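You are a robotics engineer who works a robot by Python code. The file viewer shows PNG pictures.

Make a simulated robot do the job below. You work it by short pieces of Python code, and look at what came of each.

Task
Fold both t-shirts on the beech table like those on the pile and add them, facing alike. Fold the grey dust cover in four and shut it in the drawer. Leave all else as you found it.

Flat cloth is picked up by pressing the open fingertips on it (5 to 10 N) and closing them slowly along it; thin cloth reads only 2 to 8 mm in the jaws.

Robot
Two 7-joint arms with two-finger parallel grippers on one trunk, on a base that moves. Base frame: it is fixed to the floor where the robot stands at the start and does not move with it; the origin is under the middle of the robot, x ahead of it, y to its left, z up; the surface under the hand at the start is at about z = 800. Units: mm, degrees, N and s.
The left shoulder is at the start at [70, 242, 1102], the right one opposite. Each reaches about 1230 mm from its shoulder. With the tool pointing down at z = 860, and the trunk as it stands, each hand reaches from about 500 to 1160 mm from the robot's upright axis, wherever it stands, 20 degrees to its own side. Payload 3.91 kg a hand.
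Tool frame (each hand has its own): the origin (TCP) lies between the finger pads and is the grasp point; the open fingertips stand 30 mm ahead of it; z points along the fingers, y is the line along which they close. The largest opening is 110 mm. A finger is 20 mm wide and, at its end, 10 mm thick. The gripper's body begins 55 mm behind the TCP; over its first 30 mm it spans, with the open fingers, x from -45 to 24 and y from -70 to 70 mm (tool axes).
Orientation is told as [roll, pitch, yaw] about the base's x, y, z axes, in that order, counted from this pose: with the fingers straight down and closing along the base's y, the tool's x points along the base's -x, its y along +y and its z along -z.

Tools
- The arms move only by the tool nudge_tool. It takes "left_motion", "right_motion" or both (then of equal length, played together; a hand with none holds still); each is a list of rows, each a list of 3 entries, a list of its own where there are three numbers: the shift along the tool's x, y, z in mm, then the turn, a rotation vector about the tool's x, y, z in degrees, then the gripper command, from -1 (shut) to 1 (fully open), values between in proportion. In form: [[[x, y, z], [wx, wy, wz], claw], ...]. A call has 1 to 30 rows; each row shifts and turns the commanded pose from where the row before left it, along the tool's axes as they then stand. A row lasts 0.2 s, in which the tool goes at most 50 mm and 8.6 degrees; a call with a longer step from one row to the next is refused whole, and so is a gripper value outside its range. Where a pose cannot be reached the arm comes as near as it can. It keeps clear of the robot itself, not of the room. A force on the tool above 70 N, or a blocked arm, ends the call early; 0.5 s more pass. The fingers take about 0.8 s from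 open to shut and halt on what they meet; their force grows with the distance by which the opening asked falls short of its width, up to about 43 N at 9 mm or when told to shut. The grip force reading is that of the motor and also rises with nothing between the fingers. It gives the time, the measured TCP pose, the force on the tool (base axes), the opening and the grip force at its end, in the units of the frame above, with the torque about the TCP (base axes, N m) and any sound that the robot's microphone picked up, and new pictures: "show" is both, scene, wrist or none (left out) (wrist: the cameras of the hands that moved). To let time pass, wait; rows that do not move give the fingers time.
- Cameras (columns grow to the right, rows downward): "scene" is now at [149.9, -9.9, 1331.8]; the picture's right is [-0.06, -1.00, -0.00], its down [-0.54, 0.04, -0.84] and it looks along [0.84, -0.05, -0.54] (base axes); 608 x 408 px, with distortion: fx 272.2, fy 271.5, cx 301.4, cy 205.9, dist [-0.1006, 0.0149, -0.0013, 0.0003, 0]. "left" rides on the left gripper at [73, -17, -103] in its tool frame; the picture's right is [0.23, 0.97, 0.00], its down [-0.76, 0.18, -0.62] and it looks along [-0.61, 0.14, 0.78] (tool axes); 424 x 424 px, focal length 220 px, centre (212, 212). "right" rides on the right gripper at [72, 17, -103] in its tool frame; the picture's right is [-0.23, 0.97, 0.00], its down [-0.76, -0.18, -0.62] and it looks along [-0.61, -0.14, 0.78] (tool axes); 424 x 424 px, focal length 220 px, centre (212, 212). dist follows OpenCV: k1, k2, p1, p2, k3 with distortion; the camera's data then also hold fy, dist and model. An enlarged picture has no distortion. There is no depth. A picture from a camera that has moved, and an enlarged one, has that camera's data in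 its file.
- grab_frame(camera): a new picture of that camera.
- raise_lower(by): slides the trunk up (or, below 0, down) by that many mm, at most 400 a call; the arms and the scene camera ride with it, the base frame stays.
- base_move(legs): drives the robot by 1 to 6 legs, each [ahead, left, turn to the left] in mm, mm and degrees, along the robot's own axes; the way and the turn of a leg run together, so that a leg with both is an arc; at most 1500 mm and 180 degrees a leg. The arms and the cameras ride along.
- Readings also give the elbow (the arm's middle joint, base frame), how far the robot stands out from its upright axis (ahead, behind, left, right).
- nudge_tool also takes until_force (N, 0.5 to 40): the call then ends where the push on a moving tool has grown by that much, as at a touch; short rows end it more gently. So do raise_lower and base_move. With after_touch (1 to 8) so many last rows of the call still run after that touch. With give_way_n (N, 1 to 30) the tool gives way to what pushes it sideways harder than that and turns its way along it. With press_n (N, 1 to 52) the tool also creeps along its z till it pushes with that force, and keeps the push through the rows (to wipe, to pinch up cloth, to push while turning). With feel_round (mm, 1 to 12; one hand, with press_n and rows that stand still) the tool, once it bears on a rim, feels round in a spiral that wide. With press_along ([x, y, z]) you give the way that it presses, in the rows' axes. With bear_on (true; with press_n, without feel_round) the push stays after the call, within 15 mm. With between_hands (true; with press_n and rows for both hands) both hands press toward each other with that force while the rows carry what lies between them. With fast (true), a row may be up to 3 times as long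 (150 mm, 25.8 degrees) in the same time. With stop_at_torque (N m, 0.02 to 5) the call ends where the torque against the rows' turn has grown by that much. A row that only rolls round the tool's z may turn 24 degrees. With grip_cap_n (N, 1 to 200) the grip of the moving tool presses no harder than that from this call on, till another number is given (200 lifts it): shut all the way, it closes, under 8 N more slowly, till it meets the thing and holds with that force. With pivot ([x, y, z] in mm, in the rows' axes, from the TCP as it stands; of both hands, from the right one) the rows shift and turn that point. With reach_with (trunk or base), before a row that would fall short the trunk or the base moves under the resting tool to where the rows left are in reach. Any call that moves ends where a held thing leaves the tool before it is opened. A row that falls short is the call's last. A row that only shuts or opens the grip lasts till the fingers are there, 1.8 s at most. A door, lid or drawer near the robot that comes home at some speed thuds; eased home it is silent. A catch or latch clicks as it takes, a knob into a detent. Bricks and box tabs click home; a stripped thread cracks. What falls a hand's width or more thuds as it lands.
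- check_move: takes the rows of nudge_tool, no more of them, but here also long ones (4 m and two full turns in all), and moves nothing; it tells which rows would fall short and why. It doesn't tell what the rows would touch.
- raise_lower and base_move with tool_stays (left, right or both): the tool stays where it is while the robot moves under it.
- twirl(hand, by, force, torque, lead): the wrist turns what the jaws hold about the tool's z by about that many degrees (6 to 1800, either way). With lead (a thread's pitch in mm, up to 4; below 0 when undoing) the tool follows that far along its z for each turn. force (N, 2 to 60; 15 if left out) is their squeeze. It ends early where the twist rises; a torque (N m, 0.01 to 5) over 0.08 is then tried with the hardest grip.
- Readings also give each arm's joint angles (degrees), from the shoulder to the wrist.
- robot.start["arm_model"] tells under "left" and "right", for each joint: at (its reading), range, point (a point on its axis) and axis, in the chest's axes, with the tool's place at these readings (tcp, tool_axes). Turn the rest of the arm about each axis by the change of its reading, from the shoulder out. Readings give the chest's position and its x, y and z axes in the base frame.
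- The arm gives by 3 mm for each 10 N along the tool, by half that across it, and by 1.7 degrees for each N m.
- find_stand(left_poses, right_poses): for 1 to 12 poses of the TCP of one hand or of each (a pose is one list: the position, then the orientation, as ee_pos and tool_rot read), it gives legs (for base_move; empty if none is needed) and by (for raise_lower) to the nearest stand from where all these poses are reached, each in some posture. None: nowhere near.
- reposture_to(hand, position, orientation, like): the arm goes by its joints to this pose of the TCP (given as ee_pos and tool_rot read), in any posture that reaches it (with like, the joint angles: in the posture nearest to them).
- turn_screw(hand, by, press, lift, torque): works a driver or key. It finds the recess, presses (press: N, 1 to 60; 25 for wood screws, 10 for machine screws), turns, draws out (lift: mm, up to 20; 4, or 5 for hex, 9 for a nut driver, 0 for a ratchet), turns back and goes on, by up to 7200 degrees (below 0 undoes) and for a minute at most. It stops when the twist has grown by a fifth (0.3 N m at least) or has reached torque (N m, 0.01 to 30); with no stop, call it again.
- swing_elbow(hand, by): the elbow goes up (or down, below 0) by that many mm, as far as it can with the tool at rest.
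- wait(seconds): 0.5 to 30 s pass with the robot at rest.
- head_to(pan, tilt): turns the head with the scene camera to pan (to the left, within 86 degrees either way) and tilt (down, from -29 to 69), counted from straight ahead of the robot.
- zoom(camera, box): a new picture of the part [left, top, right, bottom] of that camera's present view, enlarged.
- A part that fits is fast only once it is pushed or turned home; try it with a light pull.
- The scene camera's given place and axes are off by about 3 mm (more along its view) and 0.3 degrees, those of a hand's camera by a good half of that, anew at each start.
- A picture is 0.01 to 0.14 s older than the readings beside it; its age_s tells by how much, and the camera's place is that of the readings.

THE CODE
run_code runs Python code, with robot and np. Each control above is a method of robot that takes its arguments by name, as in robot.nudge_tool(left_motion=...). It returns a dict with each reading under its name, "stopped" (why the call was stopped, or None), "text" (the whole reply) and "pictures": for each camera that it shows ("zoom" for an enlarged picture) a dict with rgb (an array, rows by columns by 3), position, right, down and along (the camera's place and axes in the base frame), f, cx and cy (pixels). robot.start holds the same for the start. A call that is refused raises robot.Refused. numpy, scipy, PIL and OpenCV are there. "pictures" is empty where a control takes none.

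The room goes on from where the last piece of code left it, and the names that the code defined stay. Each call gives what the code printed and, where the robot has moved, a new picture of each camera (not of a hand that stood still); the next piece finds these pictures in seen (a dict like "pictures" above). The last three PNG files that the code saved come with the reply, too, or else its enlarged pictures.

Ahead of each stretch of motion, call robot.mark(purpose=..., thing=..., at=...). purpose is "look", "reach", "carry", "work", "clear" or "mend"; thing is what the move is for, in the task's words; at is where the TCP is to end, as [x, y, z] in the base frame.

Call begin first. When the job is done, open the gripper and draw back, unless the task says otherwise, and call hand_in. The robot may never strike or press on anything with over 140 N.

Request:
begin()

```text
The code runs in /workdir/runs/start0.
time_s: 0.0
left_ee_pos: [803.5, 0.9, 1035.6]
left_tool_rot: [0.2, 0.1, 0.0]
left_ft_force: [0.0, 0.0, 0.0]
left_wrist_torque: [0.0, 0.0, 0.0]
left_gripper_width: 110.0
left_grip_force: 0.1
left_joint angles: [96.1, 25.9, -84.4, 92.5, -84.4, 97.9, -112.7]
left_elbow: [569.0, 445.0, 1159.0]
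right_ee_pos: [465.8, -441.1, 994.4]
right_tool_rot: [0.1, 0.1, 0.0]
right_ft_force: [0.0, 0.0, 0.0]
right_wrist_torque: [0.0, 0.0, 0.0]
right_gripper_width: 110.0
right_grip_force: 0.2
right_joint angles: [11.1, 85.0, 4.2, 138.2, 97.9, -103.7, 49.4]
right_elbow: [115.0, -781.0, 1066.0]
trunk travel left (down, up): [-547.0, 393.0]
robot x, y, heading: [-2.3, -3.2, -0.0]
stands out: [860.0, 270.0, 520.0, 870.0]
chest position: [8.9, -3.5, 1101.4]
chest axes: [[1.0, 0.0001, -0.0081], [-0.0001, 1.0, 0.0032], [0.0081, -0.0032, 1.0]]
head pan, tilt: [-3.7, 32.5]
at 0 s; pictures: scene, right, left
```

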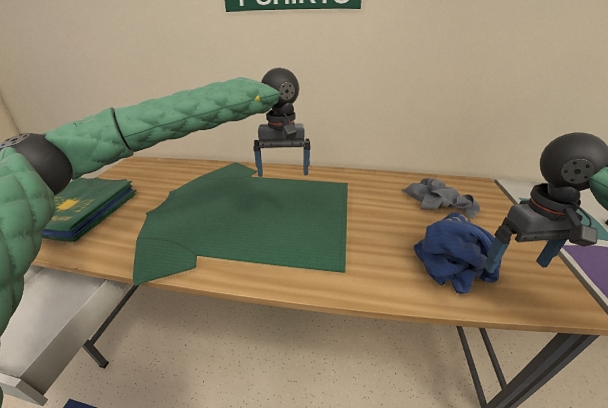

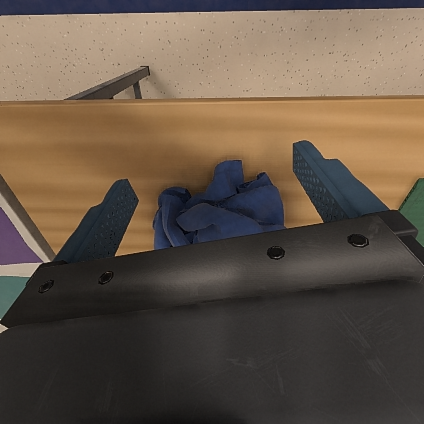

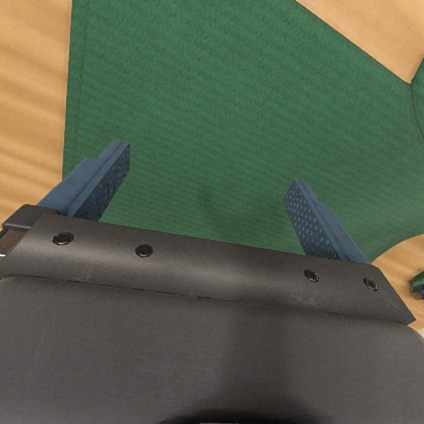

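```python
import numpy as np, cv2
from PIL import Image
print(robot.start.keys())
print(robot.start['text'])
sp=robot.start['pictures']['scene']
print({k:v for k,v in sp.items() if k!='rgb'})
def save(p,name): Image.fromarray(p['rgb'] if isinstance(p,dict) else p).save(name)
z=robot.zoom(camera='scene',box=[0,140,200,274]); print(z['text']); save(z['pictures']['zoom'],'z1.png')
z=robot.zoom(camera='scene',box=[110,140,370,314]); save(z['pictures']['zoom'],'z2.png')
z=robot.zoom(camera='scene',box=[370,150,608,310]); save(z['pictures']['zoom'],'z3.png')
print({k:(v if k!='rgb' else v.shape) for k,v in z['pictures']['zoom'].items()})
```

```text
dict_keys(['stopped', 'text', 'time_s', 'left_ee_pos', 'left_tool_rot', 'left_ft_force', 'left_wrist_torque', 'left_gripper_width', 'left_grip_force', 'left_joint angles', 'left_elbow', 'right_ee_pos', 'right_tool_rot', 'right_ft_force', 'right_wrist_torque', 'right_gripper_width', 'right_grip_force', 'right_joint angles', 'right_elbow', 'trunk travel left (down, up)', 'robot x, y, heading', 'stands out', 'chest position', 'chest axes', 'head pan, tilt', 'pictures', 'arm_model'])
time_s: 0.0
left_ee_pos: [803.5, 0.9, 1035.6]
left_tool_rot: [0.2, 0.1, 0.0]
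left_ft_force: [0.0, 0.0, 0.0]
left_wrist_torque: [0.0, 0.0, 0.0]
left_gripper_width: 110.0
left_grip_force: 0.1
left_joint angles: [96.1, 25.9, -84.4, 92.5, -84.4, 97.9, -112.7]
left_elbow: [569.0, 445.0, 1159.0]
right_ee_pos: [465.8, -441.1, 994.4]
right_tool_rot: [0.1, 0.1, 0.0]
right_ft_force: [0.0, 0.0, 0.0]
right_wrist_torque: [0.0, 0.0, 0.0]
right_gripper_width: 110.0
right_grip_force: 0.2
right_joint angles: [11.1, 85.0, 4.2, 138.2, 97.9, -103.7, 49.4]
right_elbow: [115.0, -781.0, 1066.0]
trunk travel left (down, up): [-547.0, 393.0]
robot x, y, heading: [-2.3, -3.2, -0.0]
stands out: [860.0, 270.0, 520.0, 870.0]
chest position: [8.9, -3.5, 1101.4]
chest axes: [[1.0, 0.0001, -0.0081], [-0.0001, 1.0, 0.0032], [0.0081, -0.0032, 1.0]]
head pan, tilt: [-3.7, 32.5]
{'position': array([ 149.9,   -9.9, 1331.8]), 'right': array([-0.0636, -0.998 , -0.0026]), 'down': array([-0.543 ,  0.0368, -0.8389]), 'along': array([ 0.8373, -0.0519, -0.5443]), 'f': 272.2, 'cx': 301.4, 'cy': 205.9, 'fy': 271.5, 'dist': array([-0.1006,  0.0149, -0.0013,  0.0003,  0.    ]), 'model': 'radial', 'age_s': 0.044}
2.50 times; it has an f, cx and cy of its own
{'position': array([ 149.9,   -9.9, 1331.8]), 'right': array([-0.0636, -0.998 , -0.0026]), 'down': array([-0.543 ,  0.0368, -0.8389]), 'along': array([ 0.8373, -0.0519, -0.5443]), 'f': 577.9, 'cx': -146.8, 'cy': 142.8, 'age_s': 0.044, 'rgb': (410, 608, 3)}
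at 0 s; pictures: z1.png, z2.png, z3.png
```

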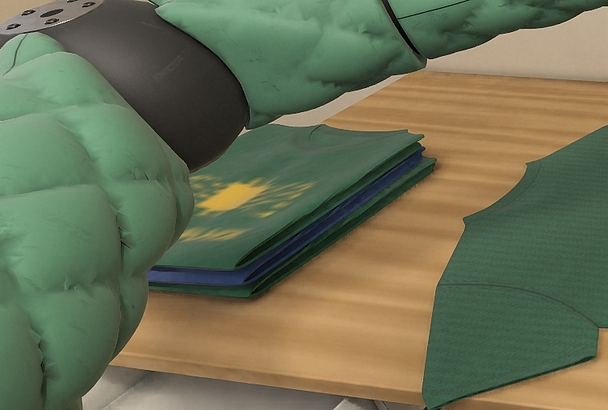

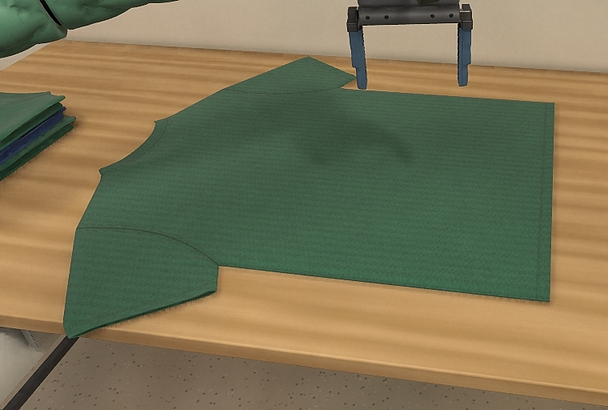

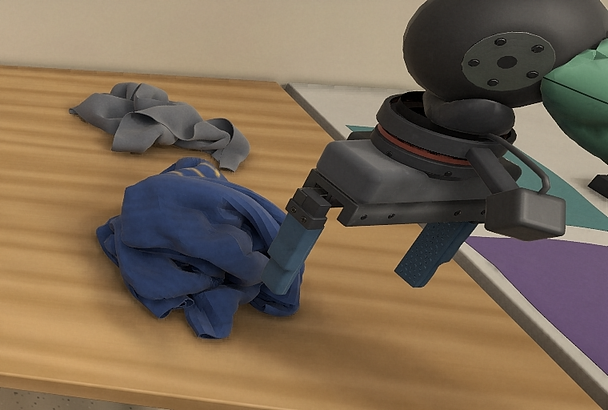

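```python
from scipy.spatial.transform import Rotation as Rot
def ray(p,u,v):
    if 'dist' in p and p.get('dist') is not None:
        K=np.array([[p['f'],0,p['cx']],[0,p.get('fy',p['f']),p['cy']],[0,0,1]])
        x,y=cv2.undistortPointsIter(np.array([[[u,v]]],float),K,np.array(p['dist'],float),None,None,(3,50,1e-9))[0,0]
    else:
        x=(u-p['cx'])/p['f']; y=(v-p['cy'])/p.get('fy',p['f'])
    d=np.array(p['along'])+x*np.array(p['right'])+y*np.array(p['down'])
    return d/np.linalg.norm(d)
def hit(p,u,v,z=800):
    d=ray(p,u,v); o=np.array(p['position'],float)
    return o+d*(z-o[2])/d[2]
def proj(p,P):
    P=np.asarray(P,float); q=P-np.array(p['position'])
    X=q@np.array(p['right']);Y=q@np.array(p['down']);Z=q@np.array(p['along'])
    Z=np.where(Z<1,np.nan,Z)
    x=X/Z;y=Y/Z
    if p.get('dist') is not None:
        k1,k2,p1,p2,k3=p['dist']; r2=x*x+y*y
        r2=np.where(r2>3.2,np.nan,r2)
        s=1+k1*r2+k2*r2**2+k3*r2**3
        x,y=x*s+2*p1*x*y+p2*(r2+2*x*x), y*s+p1*(r2+2*y*y)+2*p2*x*y
    return np.stack([p['f']*x+p['cx'],p.get('fy',p['f'])*y+p['cy']],-1)
def tri(p1,uv1,p2,uv2):
    d1=ray(p1,*uv1);d2=ray(p2,*uv2);o1=np.array(p1['position']);o2=np.array(p2['position'])
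    t=np.linalg.lstsq(np.stack([d1,-d2],1),o2-o1,rcond=None)[0]
    a=o1+t[0]*d1;b=o2+t[1]*d2
    return (a+b)/2,np.linalg.norm(a-b)
def ortho(ps,x0,x1,y0,y1,z=800,s=1.0,grid=100,name=None):
    # top view: up = +x, left = +y
    if isinstance(ps,dict): ps=[ps]
    H=int((x1-x0)*s);W=int((y1-y0)*s)
    xs=x1-(np.arange(H)+.5)/s; ys=y1-(np.arange(W)+.5)/s
    P=np.stack([xs[:,None]+0*ys[None],0*xs[:,None]+ys[None],np.full((H,W),float(z))],-1)
    out=np.zeros((H,W,3),np.uint8)
    for p in ps:
        uv=proj(p,P); h,w=p['rgb'].shape[:2]
        ok=np.isfinite(uv).all(-1); uv=np.nan_to_num(uv,nan=-10).astype(np.float32)
        ok&=(uv[...,0]>=0)&(uv[...,0]<=w-1)&(uv[...,1]>=0)&(uv[...,1]<=h-1)
        im=cv2.remap(np.ascontiguousarray(p['rgb']),uv[...,0],uv[...,1],cv2.INTER_CUBIC)
        out[ok]=im[ok]
    if grid:
        ov=out.copy()
        for x in range(int(np.ceil(x0/grid))*grid,int(x1)+1,grid):
            r=int((x1-x)*s); cv2.line(ov,(0,r),(W,r),(255,255,255),1)
        for y in range(int(np.ceil(y0/grid))*grid,int(y1)+1,grid):
            c=int((y1-y)*s); cv2.line(ov,(c,0),(c,H),(255,255,255),1)
        out=cv2.addWeighted(ov,0.3,out,0.7,0)
        for x in range(int(np.ceil(x0/grid))*grid,int(x1)+1,grid):
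            r=int((x1-x)*s); cv2.putText(out,str(x),(2,r-2),0,0.4,(255,255,0),1,cv2.LINE_AA)
        for y in range(int(np.ceil(y0/grid))*grid,int(y1)+1,grid):
            c=int((y1-y)*s); cv2.putText(out,str(y),(c+2,11),0,0.4,(255,255,0),1,cv2.LINE_AA)
    if name: save(out,name)
    return out
def Z(box,cam='scene'):
    return robot.zoom(camera=cam,box=[int(round(b)) for b in box])['pictures']['zoom']
def G(cam='scene'):
    return robot.grab_frame(camera=cam)['pictures'][cam]
def tiles(boxes=None,region=(0,0,608,408),n=(4,4)):
    l,t,r,b=region; out=[]
    w=(r-l)/n[0];h=(b-t)/n[1]
    for i in range(n[0]):
        for j in range(n[1]):
            out.append(Z([max(0,l+i*w-6),max(0,t+j*h-4),min(608,l+(i+1)*w+6),min(408,t+(j+1)*h+4)]))
    return out
T0=[sp]+tiles(region=(0,130,608,350),n=(5,3))
ortho(T0,300,1300,-900,900,s=0.8,name='o.png')
robot.mark(purpose='look',thing='pile and drawer',at=[803.5,0.9,1035.6])
r=robot.head_to(pan=40,tilt=42); print(r['text'])
```

```text
time_s: 1.5
left_ee_pos: [803.7, 0.7, 1035.6]
left_tool_rot: [0.3, 0.1, 0.0]
left_ft_force: [0.0, 0.2, 0.0]
left_wrist_torque: [-0.03, -0.01, 0.0]
left_gripper_width: 110.0
left_grip_force: 0.2
left_joint angles: [96.1, 25.8, -84.4, 92.5, -84.4, 97.9, -112.7]
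left_elbow: [570.0, 445.0, 1160.0]
right_ee_pos: [465.4, -441.5, 994.1]
right_tool_rot: [0.1, 0.2, 0.0]
right_ft_force: [-0.1, 0.0, 0.0]
right_wrist_torque: [-0.01, -0.01, -0.01]
right_gripper_width: 110.0
right_grip_force: 0.1
right_joint angles: [10.4, 84.4, 5.0, 138.2, 97.7, -104.3, 49.4]
right_elbow: [115.0, -781.0, 1061.0]
trunk travel left (down, up): [-547.0, 393.0]
robot x, y, heading: [-2.3, -3.2, -0.0]
stands out: [860.0, 270.0, 520.0, 870.0]
chest position: [8.9, -3.5, 1102.3]
chest axes: [[1.0, 0.0001, -0.008], [-0.0001, 1.0, 0.0031], [0.008, -0.0031, 1.0]]
head pan, tilt: [39.9, 42.0]
at 2 s; pictures: scene, o.png
```

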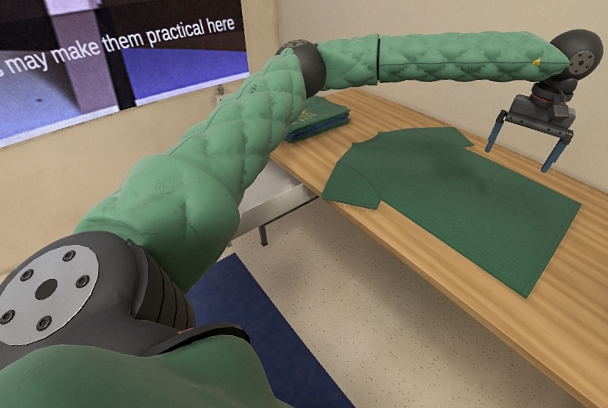

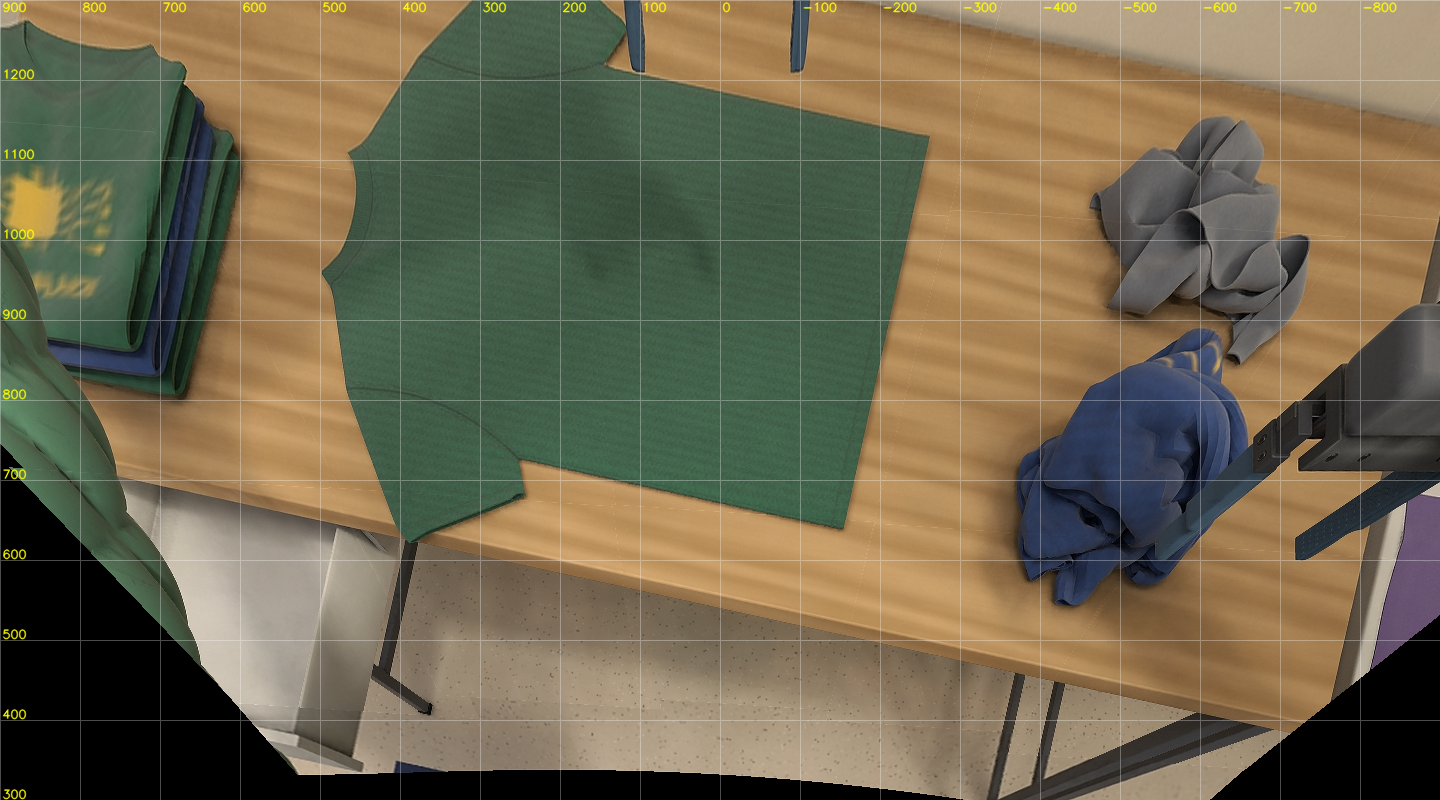

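```python
print(robot.start['arm_model'])
lp=robot.start['pictures']['left']; rp=robot.start['pictures']['right']
print({k:v for k,v in lp.items() if k!='rgb'})
s1=seen['scene']
def TF(P,th=None):
    th=TH if th is None else th
    c,s=np.cos(np.radians(th)),np.sin(np.radians(th));P=np.asarray(P,float)
    out=P.copy(); out[...,0]=c*P[...,0]+s*P[...,1]; out[...,1]=-s*P[...,0]+c*P[...,1]; return out
a=ortho([lp],500,1400,-400,700,s=0.8); b=ortho(T0,500,1400,-400,700,s=0.8)
save(np.hstack([a,b]),'o.png')
a=ortho([rp],300,900,-900,0,s=0.8); b=ortho(T0,300,900,-900,0,s=0.8)
save(np.hstack([a,b]),'o2.png')
z=Z([220,80,380,260]); save(z,'z.png')
```

```text
{'left': {'at': [96.14, 25.89, -84.39, 92.52, -84.42, 97.87, -112.74], 'range': [[-66.0, 170.0], [-23.0, 147.0], [-147.0, 147.0], [2.0, 144.0], [-164.0, 164.0], [-115.0, 115.0], [-172.0, 172.0]], 'point': [[61.1, 159.4, 0.7], [61.1, 246.0, 0.5], [206.1, 316.9, 17.0], [560.0, 449.1, 61.2], [654.7, 318.0, 88.4], [783.9, 8.0, 137.7], [784.7, 7.8, 82.7]], 'axis': [[0.0, -1.0, 0.0032], [-0.1149, 0.0031, 0.9934], [-0.8937, -0.437, -0.102], [0.1567, -0.091, -0.9834], [-0.3808, 0.9132, -0.1452], [0.9222, 0.3865, 0.0123], [-0.0146, 0.003, 0.9999]], 'slides': [False, False, False, False, False, False, False], 'tcp': [786.7, 7.4, -52.3], 'tool_axes': [[-0.9999, 0.0, -0.0146], [0.0001, 1.0, -0.003], [0.0146, -0.003, -0.9999]]}, 'right': {'at': [11.06, 84.99, 4.23, 138.2, 97.93, -103.71, 49.4], 'range': [[-66.0, 170.0], [-23.0, 147.0], [-147.0, 147.0], [2.0, 144.0], [-164.0, 164.0], [-115.0, 115.0], [-172.0, 172.0]], 'point': [[61.1, -152.4, 1.7], [61.1, -239.0, 2.0], [63.9, -400.7, -11.4], [106.3, -778.1, -32.5], [233.7, -684.8, 11.6], [447.1, -433.9, 93.8], [447.8, -434.2, 38.8]], 'axis': [[0.0, -1.0, 0.0032], [-0.9799, -0.0006, -0.1997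], [0.0174, -0.9964, -0.0824], [-0.2706, -0.0841, 0.959], [0.6285, 0.7391, 0.2422], [0.7596, -0.6503, 0.0135], [0.0136, -0.0048, -0.9999]], 'slides': [False, False, False, False, False, False, False], 'tcp': [449.7, -434.8, -96.1], 'tool_axes': [[-0.9999, -0.0006, -0.0136], [-0.0006, 1.0, -0.0048], [0.0136, -0.0048, -0.9999]]}}
{'position': array([ 732.4,  -15. , 1139. ]), 'right': array([-0.2276,  0.9737,  0.0044]), 'down': array([0.762 , 0.1753, 0.6233]), 'along': array([ 0.6062,  0.1452, -0.7819]), 'f': 220.3, 'cx': 212.0, 'cy': 212.0, 'age_s': 0.038}
at 2 s; pictures: o.png, o2.png, z.png
```

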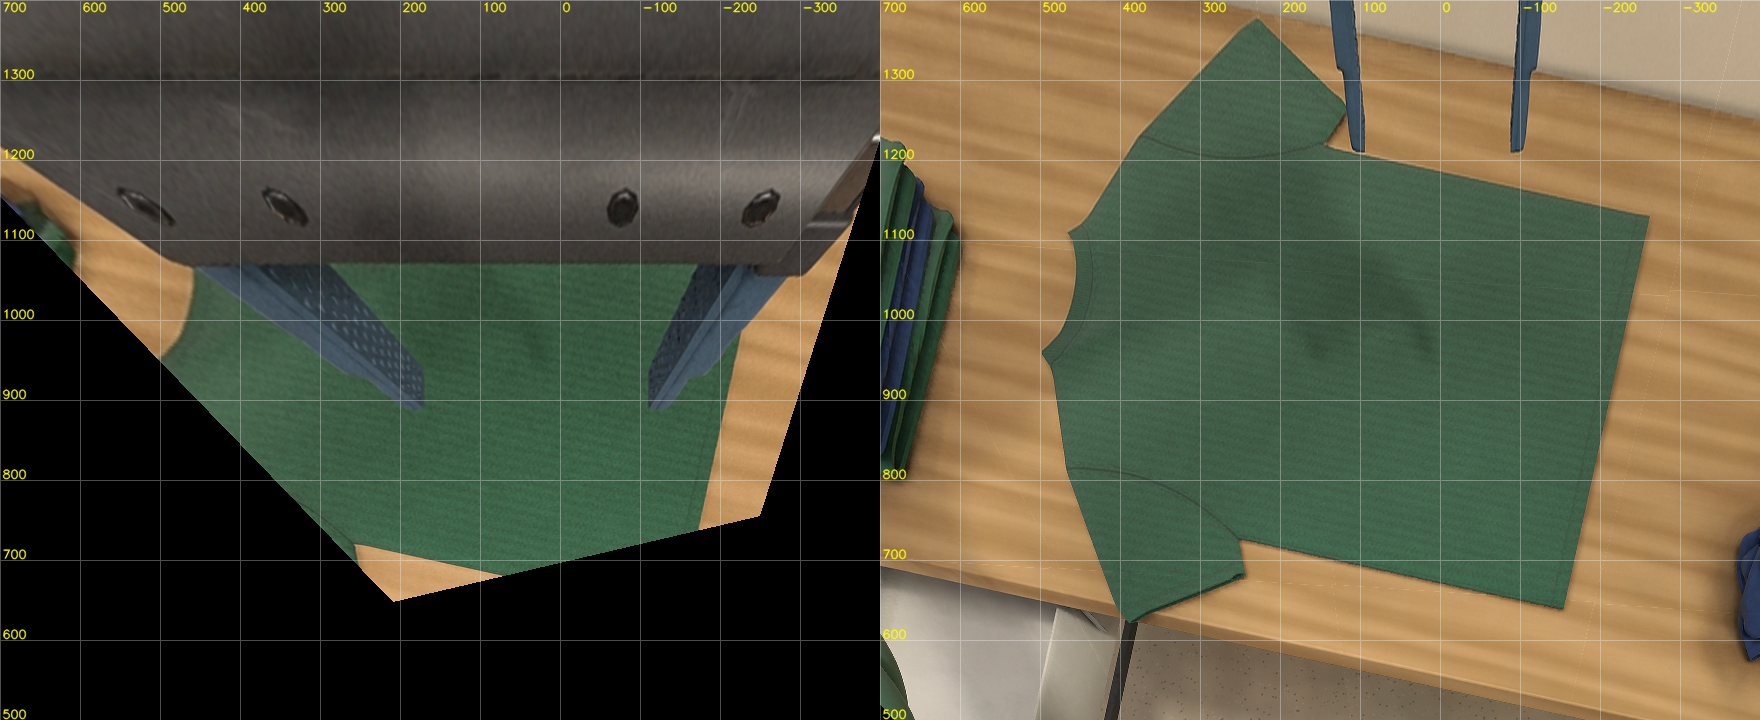

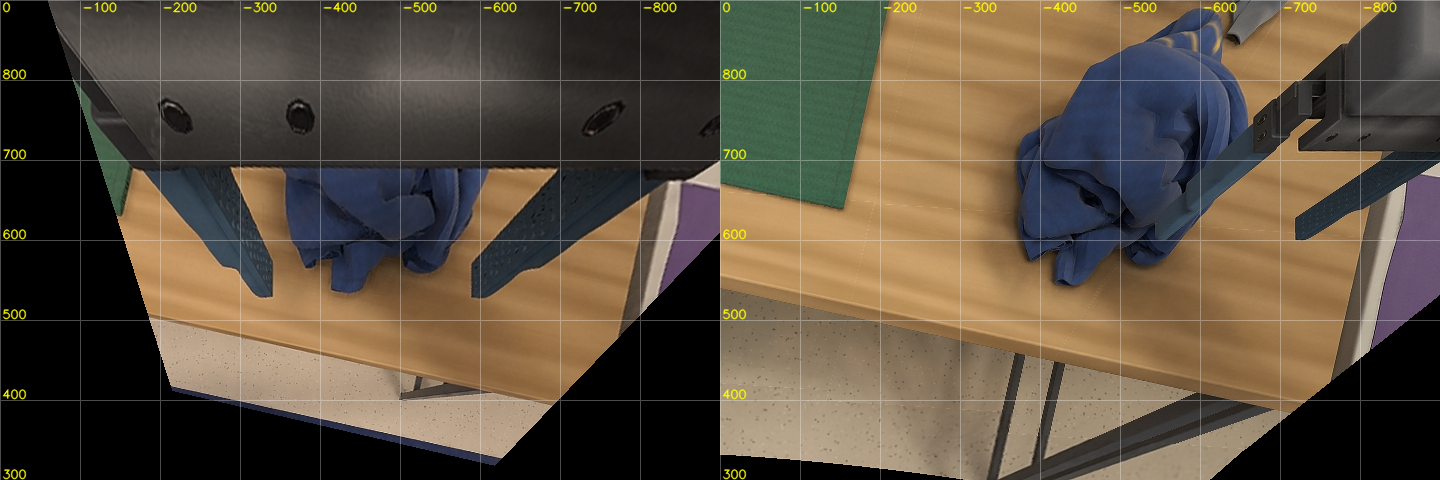

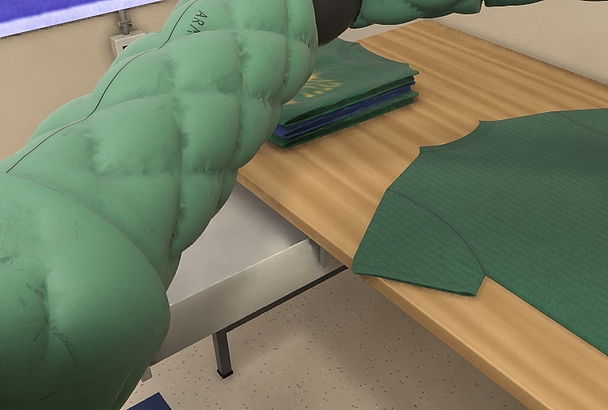

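```python
TH=-11.9
def BF(P): return TF(P,-TH)
def tp(p):
    q=dict(p)
    for k in ['position','right','down','along']: q[k]=TF(p[k])
    return q
def top(ps,x0,x1,y0,y1,z=800,s=1.0,grid=100,name='o.png'):
    if isinstance(ps,dict): ps=[ps]
    return ortho([tp(p) for p in ps],x0,x1,y0,y1,z,s,grid,name)
top(T0,400,1400,-750,1150,s=0.8)
T1=[s1]+tiles(region=(200,80,608,320),n=(4,3))
top(T1,200,1400,-100,1400,s=0.8,name='o2.png')
top(T0,500,1100,700,1250,z=850,s=1.5,name='o3.png')
```

```text
at 2 s; pictures: o.png, o2.png, o3.png
```

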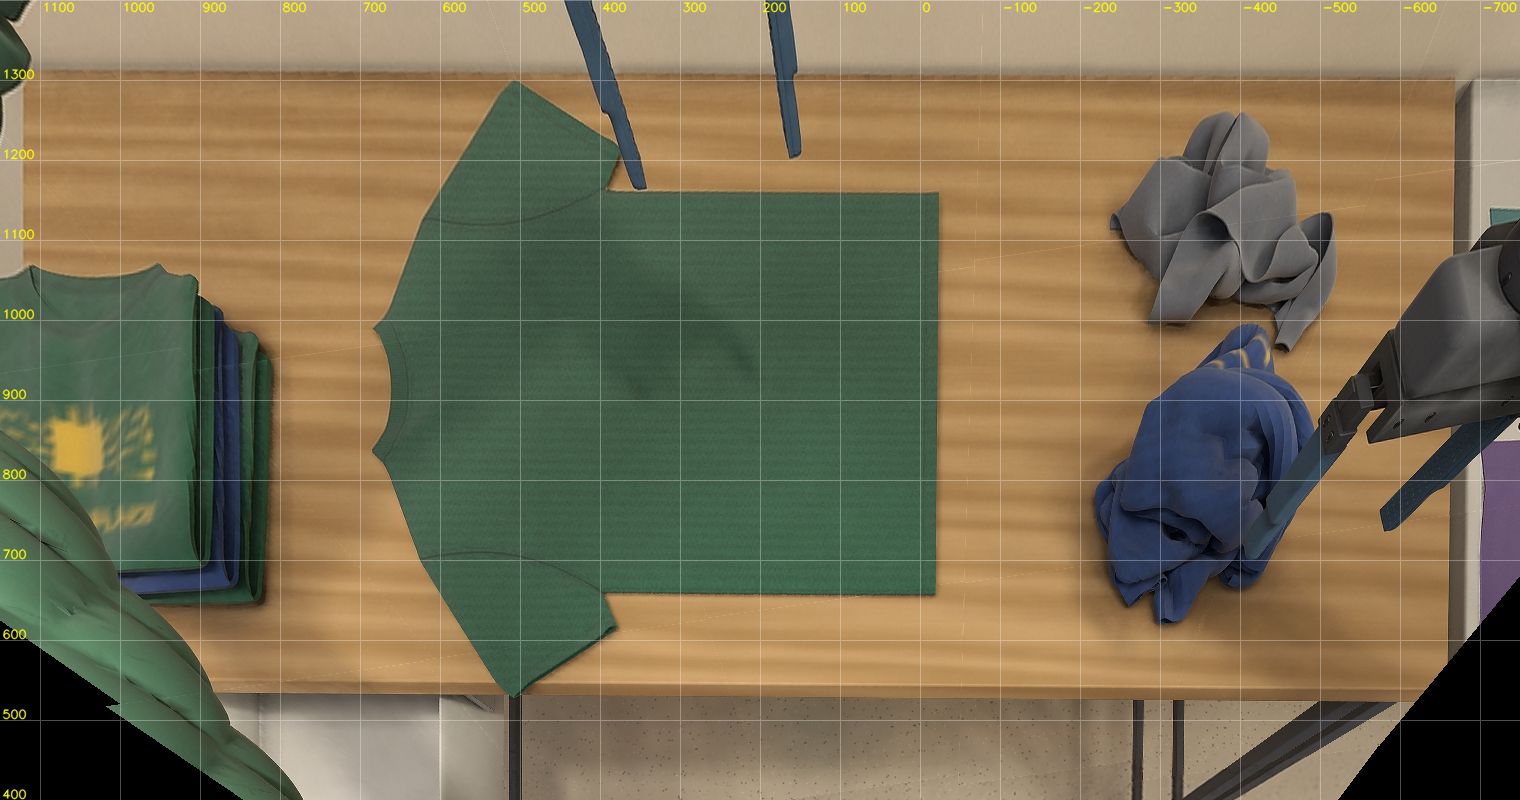

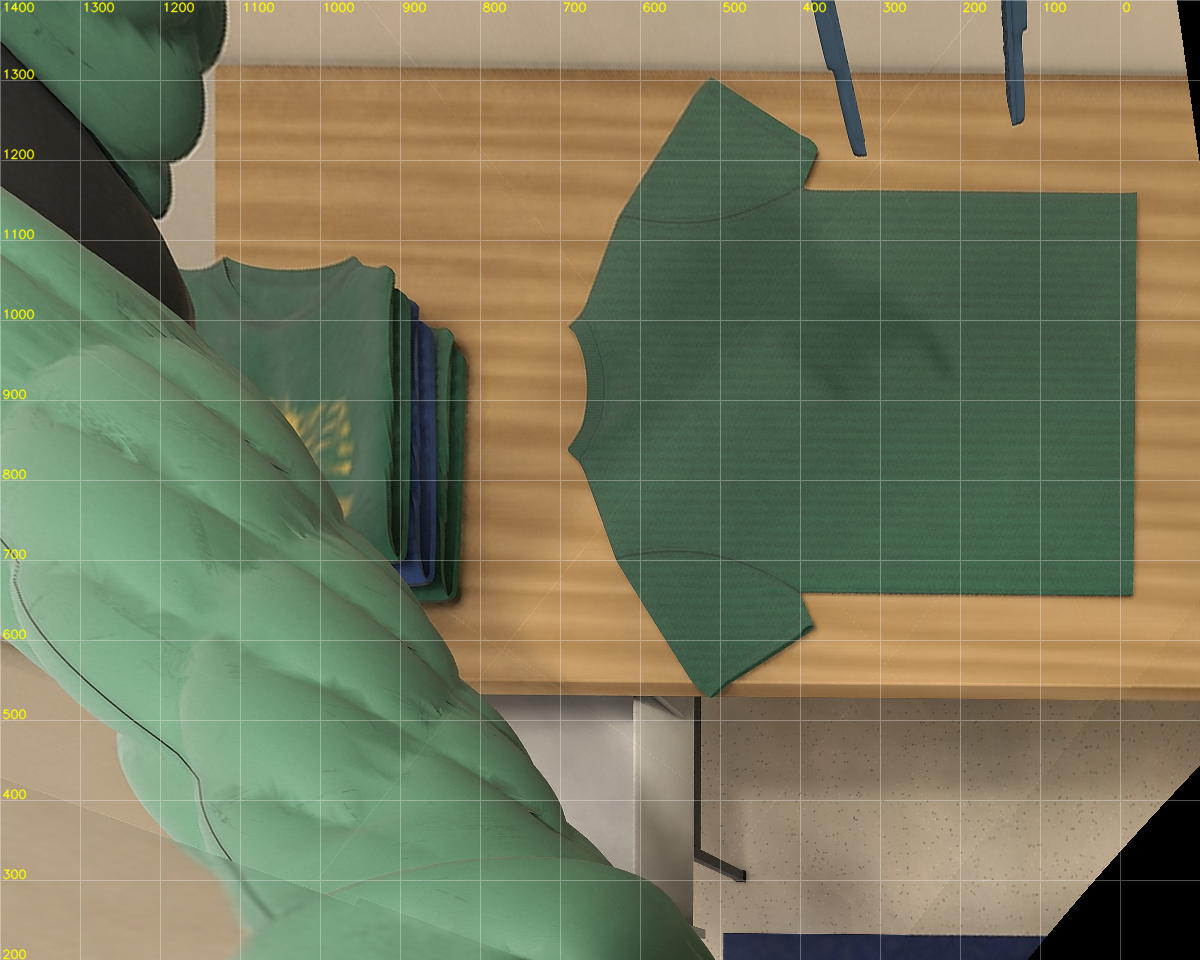

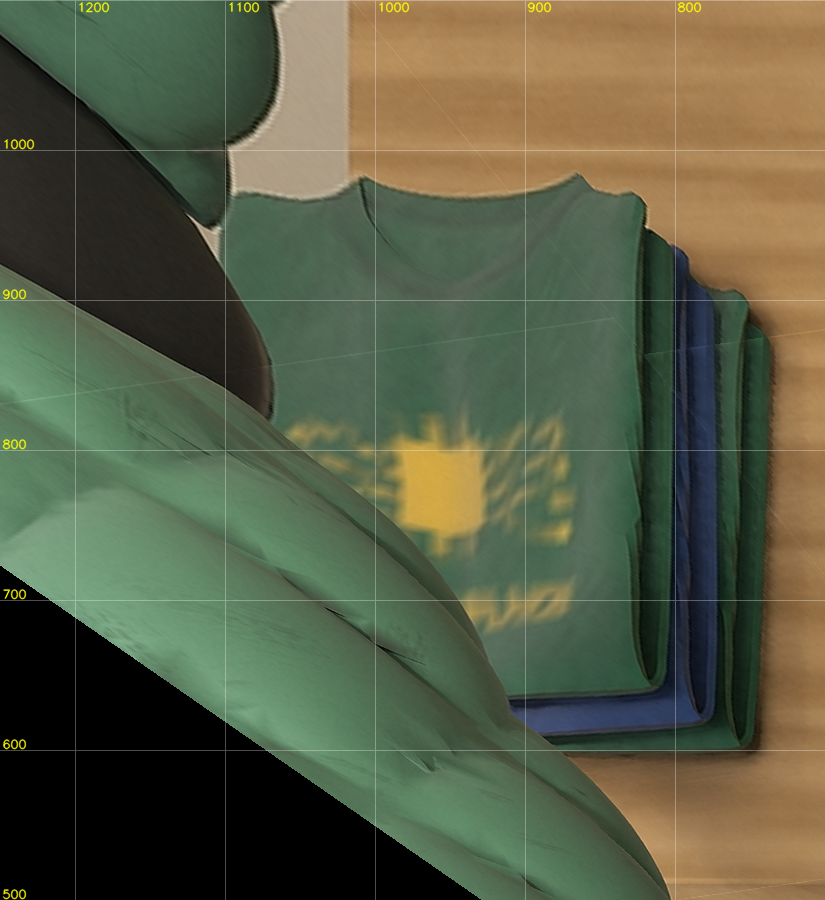

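```python
from scipy.optimize import least_squares
from scipy.spatial.transform import Slerp
R0=np.diag([-1.,1,-1])
def Rz(a): return Rot.from_euler('z',a,degrees=True).as_matrix()
def Rx(a): return Rot.from_euler('x',a,degrees=True).as_matrix()
def Ry(a): return Rot.from_euler('y',a,degrees=True).as_matrix()
def rpy2R(r): return Rot.from_euler('xyz',r,degrees=True).as_matrix()@R0
def R2rpy(R): return Rot.from_matrix(R@R0).as_euler('xyz',degrees=True)
def ori(yaw,tilt=0,az=0):
    # table frame. fingers lean by tilt so that they point toward azimuth az
    ax=np.array([np.sin(np.radians(az)),-np.cos(np.radians(az)),0])
    return Rot.from_rotvec(ax*np.radians(tilt)).as_matrix()@Rz(yaw)@R0
ST=dict(robot.start); 
def upd(r):
    global ST
    if 'left_ee_pos' in r: ST=r
    return r
upd(r)
def pose(h):  # table frame TCP
    return TF(ST[h+'_ee_pos']), Rz(-TH)@rpy2R(ST[h+'_tool_rot'])
def tip(h):
    p,R=pose(h); return p+30*R[:,2]
def basepose():
    x,y,a=ST['robot x, y, heading']; q=TF([x,y,0]); return q[0],q[1],a-TH
def rep():
    s='t=%.1f stop=%s base=%s chest z=%.0f'%(ST['time_s'],ST['stopped'],np.round(basepose(),1),ST['chest position'][2])
    for h in ['left','right']:
        p,R=pose(h)
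        s+='\n %s tip=%s zax=%s yax=%s F=%s w=%.1f g=%.1f J=%s el=%s'%(h[0],np.round(tip(h),1),np.round(R[:,2],2),np.round(R[:,1],2),np.round(TF(ST[h+'_ft_force']),1),ST[h+'_gripper_width'],ST[h+'_grip_force'],np.round(ST[h+'_joint angles']).astype(int),np.round(TF(ST[h+'_elbow'])).astype(int))
    std=('time_s','left_','right_','trunk travel','robot x','stands out','chest','head pan')
    for l in ST['text'].split('\n'):
        if not l.startswith(std): s+='\n  > '+l
    print(s)
AM=robot.start['arm_model']
def fk(h,q,allp=False):
    m=AM[h];R=np.eye(3);t=np.zeros(3);pts=[]
    for i in range(7):
        a=np.array(m['axis'][i]);a/=np.linalg.norm(a);p=np.array(m['point'][i])
        pts.append(R@p+t)
        Ri=Rot.from_rotvec(a*np.radians(q[i]-m['at'][i])).as_matrix()
        t=R@(p-Ri@p)+t;R=R@Ri
    P=R@np.array(m['tcp'])+t;RR=R@np.array(m['tool_axes']).T
    return (P,RR,np.array(pts)) if allp else (P,RR)
def ik(h,tipP,R,base,cz,q0):
    Rc=Rz(base[2]);c=np.array([base[0],base[1],cz])+Rc@np.array([11.,0,0])
    Pt=Rc.T@(np.asarray(tipP,float)-30*R[:,2]-c);Rt=Rc.T@R
    rg=np.array(AM[h]['range']);lo=rg[:,0]+3;hi=rg[:,1]-3
    def f(q):
        P,RR=fk(h,q)
        return np.r_[P-Pt,300*Rot.from_matrix(RR@Rt.T).as_rotvec(),0.02*(q-q0)]
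    q0=np.clip(np.array(q0,float),lo+.1,hi-.1)
    s=least_squares(f,q0,bounds=(lo,hi))
    el=Rc@fk(h,s.x,True)[2][3]+c
    return s.x,np.linalg.norm(s.fun[:6]),el
def mark(purpose,thing,at):
    robot.mark(purpose=purpose,thing=thing,at=[float(x) for x in np.round(BF(np.asarray(at,float)),1)])
def leg_to(u,v,a,frm=None):
    bu,bv,ba=basepose() if frm is None else frm
    d=Rz(-ba)@np.array([u-bu,v-bv,0]);th=np.radians(a-ba)
    if abs(th)>1e-4:
        M=np.array([[np.sin(th),-(1-np.cos(th))],[1-np.cos(th),np.sin(th)]])/th
        d=np.linalg.solve(M,d[:2])
    return [float(d[0]),float(d[1]),float(a-ba)]
rep()
for cz in [1250,1350]:
  for h,yaw,seq in [('left',90,[((585,490,800),0,0),((772,490,990),25,180),((960,490,810),45,180),((1235,490,800),0,0),((1052,490,990),25,0),((870,490,815),45,0)]),
                  ('right',90,[((680,10,800),0,0),((772,10,890),25,180),((865,10,810),45,180),((1140,10,800),0,0),((1052,10,890),25,0),((965,10,815),45,0)])]:
    q=np.array(ST[h+'_joint angles'])
    for P,t,az in seq:
        q,e,el=ik(h,P,ori(yaw,t,az),(190,250,0),cz,q); print(cz,h,P,t,np.round(q),round(e,1),np.round(el))
```

```text
t=1.5 stop=None base=[-1.6 -3.6 11.9] chest z=1102
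 l tip=[ 786.2  166.6 1005.6] zax=[-0.  0. -1.] yax=[-0.21  0.98  0.01] F=[-0.   0.2  0. ] w=110.0 g=0.2 J=[  96   26  -84   92  -84   98 -113] el=[ 466  553 1160]
 r tip=[ 546.3 -336.   964.1] zax=[-0.  0. -1.] yax=[-0.21  0.98  0.  ] F=[-0.1 -0.   0. ] w=110.0 g=0.1 J=[  10   84    5  138   98 -104   49] el=[ 274 -741 1061]
1250 left (585, 490, 800) 0 [  70.   63. -107.  141. -121.   77.   -7.] 19.7 [ 517.  963. 1146.]
1250 left (772, 490, 990) 25 [ 84.  55. -91. 117. -73.  99. -26.] 0.0 [ 603.  916. 1217.]
1250 left (960, 490, 810) 45 [ 74.  33. -95.  69. -71. 109. -51.] 0.0 [ 719.  755. 1116.]
1250 left (1235, 490, 800) 0 [ 79.  19. -97.  41. -89.  75. -68.] 0.0 [ 774.  640. 1146.]
1250 left (1052, 490, 990) 25 [  85.   49.  -91.  104. -115.   73.  -31.] 0.0 [ 645.  879. 1219.]
1250 left (870, 490, 815) 45 [  76.   57. -109.  127. -161.   66.    3.] 15.1 [ 573.  931. 1161.]
1250 right (680, 10, 800) 0 [  22.   54.  -45.  134.   54. -101.  -29.] 0.0 [ 417. -410.  947.]
1250 right (772, 10, 890) 25 [  49.   50.  -58.  115.   89. -112.  -28.] 0.0 [ 560. -382. 1026.]
1250 right (865, 10, 810) 45 [  62.   41.  -80.   86.  103. -112.  -41.] 0.0 [ 651. -314. 1060.]
1250 right (1140, 10, 800) 0 [ 70.  32. -82.  67.  76. -82. -55.] 0.0 [ 716. -244. 1101.]
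1250 right (1052, 10, 890) 25 [ 68.  48. -78. 102.  54. -73. -34.] 0.0 [ 628. -365. 1115.]
1250 right (965, 10, 815) 45 [ 54.  54. -79. 116.  20. -64. -15.] 0.0 [ 546. -407. 1056.]
1350 left (585, 490, 800) 0 [  47.   62.  -94.  136. -134.   77.  -11.] 0.0 [ 469.  958. 1156.]
1350 left (772, 490, 990) 25 [ 65.  53. -78. 115. -85. 101. -28.] 0.0 [ 587.  906. 1208.]
1350 left (960, 490, 810) 45 [ 62.  28. -83.  60. -84. 111. -56.] 0.0 [ 701.  721. 1125.]
1350 left (1235, 490, 800) 0 [ 70.  13. -86.  28. -98.  73. -75.] 0.0 [ 767.  581. 1173.]
1350 left (1052, 490, 990) 25 [  69.   47.  -79.  102. -126.   74.  -33.] 0.0 [ 632.  868. 1215.]
1350 left (870, 490, 815) 45 [  75.   52. -116.  118. -161.   61.    7.] 43.9 [ 606.  901. 1241.]
1350 right (680, 10, 800) 0 [ 18.  52. -50. 127.  46. -92. -32.] 0.0 [ 394. -401. 1025.]
1350 right (772, 10, 890) 25 [  37.   45.  -52.  110.   77. -112.  -34.] 0.0 [ 524. -355. 1050.]
1350 right (865, 10, 810) 45 [  53.   36.  -73.   79.   93. -112.  -46.] 0.0 [ 633. -282. 1087.]
1350 right (1140, 10, 800) 0 [ 62.  28. -75.  60.  69. -79. -59.] 0.0 [ 705. -211. 1131.]
1350 right (1052, 10, 890) 25 [ 56.  45. -72.  97.  46. -71. -37.] 0.0 [ 609. -345. 1135.]
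1350 right (965, 10, 815) 45 [ 40.  50. -71. 109.  12. -60. -18.] 0.0 [ 515. -381. 1075.]
at 2 s; pictures: none, as the robot has not moved
```

```python
mark('reach','green t-shirt',[950,240,1235])
upd(robot.raise_lower(by=200))
lg=leg_to(150,240,0);print(lg)
upd(robot.base_move(legs=[lg]))
upd(robot.head_to(pan=12,tilt=48));rep()
```

```text
[176.34311820464623, 226.98691493199576, -11.9]
t=8.8 stop=None base=[1.606e+02 2.452e+02 2.000e-01] chest z=1301
 l tip=[ 956.8  247.  1205.3] zax=[-0.    0.01 -1.  ] yax=[0.   1.   0.01] F=[-0.   0.1  0. ] w=110.0 g=0.0 J=[  96   26  -84   93  -84   98 -113] el=[ 722  692 1359]
 r tip=[ 618.9 -195.8 1164.2] zax=[-0.  0. -1.] yax=[-0.  1.  0.] F=[ 0.  -0.1  0.1] w=110.0 g=0.1 J=[  11   83    5  138   98 -106   50] el=[ 272 -533 1247]
at 9 s; pictures: scene, right, left
```

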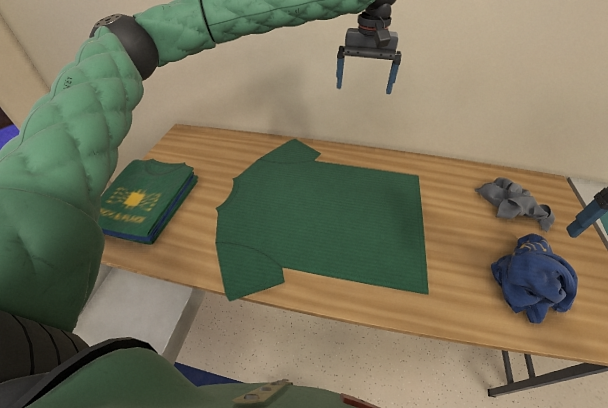

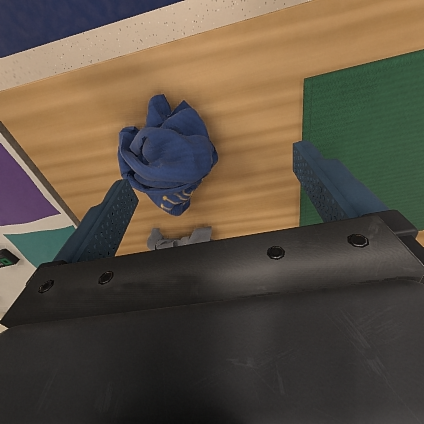

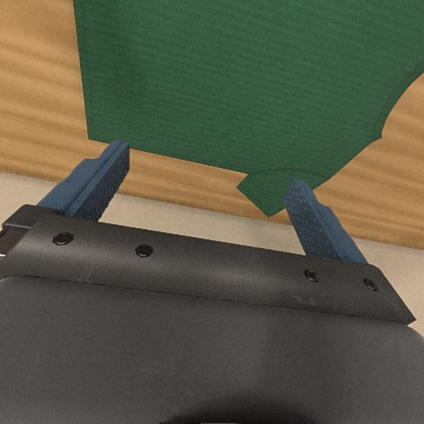

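```python
s2=seen['scene']
T2=[s2]+tiles(region=(80,110,608,370),n=(5,3))
top(T2,200,1400,-700,1200,s=0.8)
top(T2,550,1080,720,1200,z=850,s=1.6,name='o3.png')
z=Z([90,150,210,250]);save(z,'z.png')
```

```text
at 9 s; pictures: o.png, o3.png, z.png
```

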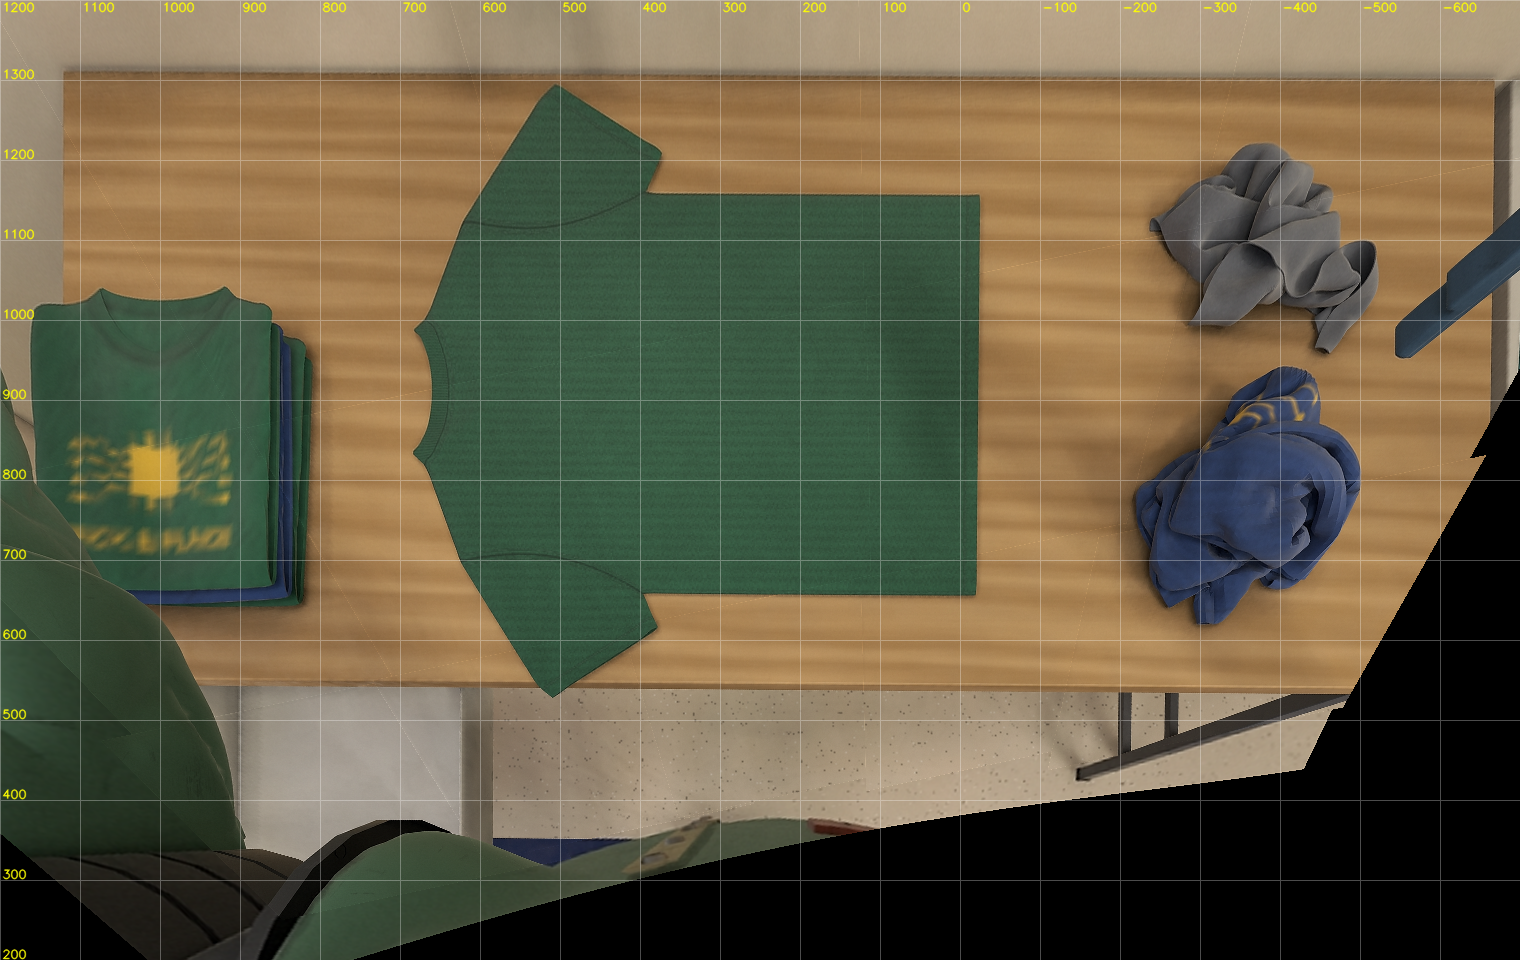

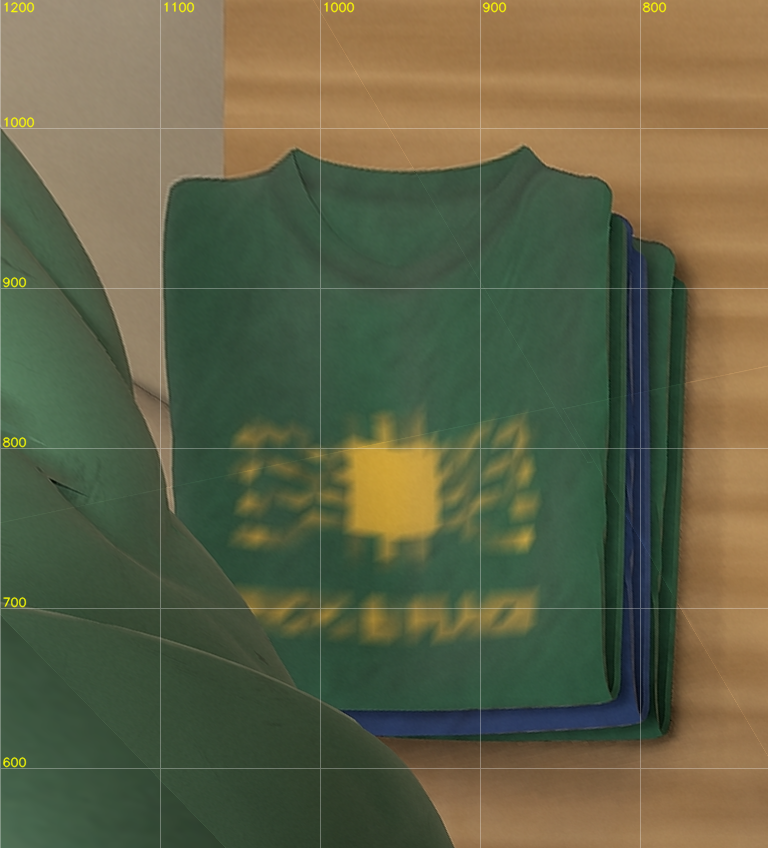

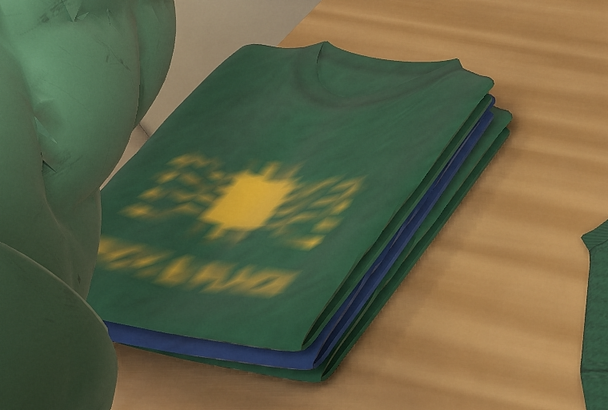

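```python
from scipy.interpolate import PchipInterpolator, CubicSpline
from scipy.spatial.transform import RotationSpline
W={'left':110.,'right':110.}   # last commanded opening
def claw(w): return float(np.clip(2*w/110-1,-1,1))
def dense(h,keys,ts=None,start=None):
    p0,Rr=(tip(h),pose(h)[1]) if start is None else start[:2]
    P=[p0];Rs=[Rr];ws=[W[h] if start is None else start[2]]
    for k in keys:
        P.append(np.asarray(k[0],float) if k[0] is not None else P[-1]);Rs.append(k[1] if len(k)>1 and k[1] is not None else Rs[-1]);ws.append(k[2] if len(k)>2 and k[2] is not None else ws[-1])
    P=np.array(P);t=np.arange(len(P)) if ts is None else ts
    fp=PchipInterpolator(t,P);sl=Slerp(t,Rot.from_matrix(np.array(Rs)))
    return P,Rs,ws,(lambda s:(fp(s),sl(s).as_matrix(),np.interp(s,t,ws)))
def plan(L=None,R=None,v=40,a=7.5,nmin=1,ease=True,starts={}):
    hs={h:k for h,k in [('left',L),('right',R)] if k is not None}
    nk=len(next(iter(hs.values())));assert all(len(k)==nk for k in hs.values())
    seg=np.zeros(nk)
    for h,k in hs.items():
        P,Rs,ws,_=dense(h,k,start=starts.get(h))
        for i in range(nk):
            seg[i]=max(seg[i],np.linalg.norm(P[i+1]-P[i])/v,np.degrees(Rot.from_matrix(Rs[i].T@Rs[i+1]).magnitude())/a,abs(ws[i+1]-ws[i])/28,0.05)
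    ts=np.r_[0,np.cumsum(seg)]
    fs={h:dense(h,k,ts,starts.get(h))[3] for h,k in hs.items()}
    s=np.linspace(0,ts[-1],600);c=np.zeros(599)
    for h,f in fs.items():
        P,Rm,w=f(s);Pt=P-30*Rm[:,:,2]
        c=np.maximum(c,np.linalg.norm(np.diff(Pt,axis=0),axis=1)/v)
        c=np.maximum(c,np.degrees(Rot.from_matrix(np.einsum('nji,njk->nik',Rm[:-1],Rm[1:])).magnitude())/a)
        c=np.maximum(c,np.abs(np.diff(w))/28)
    c=np.r_[0,np.cumsum(c+1e-6)]
    n=max(nmin,int(np.ceil(c[-1]+(1.3 if ease and c[-1]>2 else 0))))
    wt=np.ones(n)
    if ease and n>=4: wt[0]=.55;wt[-1]=.4;wt[-2]=.8
    ss=np.clip(np.interp(np.r_[0,np.cumsum(wt)]/wt.sum()*c[-1],c,s),0,ts[-1])
    return {h:f(ss) for h,f in fs.items()}
def rows(tr):
    P,Rm,w=tr;Pt=P-30*Rm[:,:,2];out=[]
    for i in range(1,len(P)):
        out.append([[float(x) for x in np.round(Rm[i-1].T@(Pt[i]-Pt[i-1]),3)],[float(x) for x in np.round(np.degrees(Rot.from_matrix(Rm[i-1].T@Rm[i]).as_rotvec()),3)],claw(w[i])])
    return out
def check(pl):
    rw={h+'_motion':rows(t) for h,t in pl.items()};n=len(next(iter(rw.values())))
    if n>30:
        idx=np.unique(np.round(np.linspace(0,n,31)).astype(int))
        rw={h+'_motion':rows(tuple(x[idx] for x in t)) for h,t in pl.items()}
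    r=robot.check_move(**rw);print('rows',n,r['text']);return r
def run(pl,quiet=False,hold=0,**kw):
    rw={h:rows(t) for h,t in pl.items()}
    for h in rw: rw[h]+=[[[0,0,0],[0,0,0],rw[h][-1][2]]]*hold
    n=len(next(iter(rw.values())));k=int(np.ceil(n/30));b=np.round(np.linspace(0,n,k+1)).astype(int)
    for i in range(k):
        r=upd(robot.nudge_tool(**{h+'_motion':x[b[i]:b[i+1]] for h,x in rw.items()},**kw))
        for h,x in rw.items(): W[h]=(x[b[i+1]-1][2]+1)*55
        if r['stopped']: break
    if not quiet: rep()
    return r
def go(L=None,R=None,v=40,a=7.5,nmin=1,ease=True,quiet=False,hold=0,**kw):
    return run(plan(L,R,v,a,nmin,ease),quiet,hold,**kw)
pl=plan(L=[((640,470,900),ori(90),44),((584,490,812),ori(90),44)],R=[((680,-10,900),ori(90),44),((684,5,812),ori(90),44)])
check(pl)
```

```text
rows 17 every row is in reach
at 9 s; pictures: scene
```

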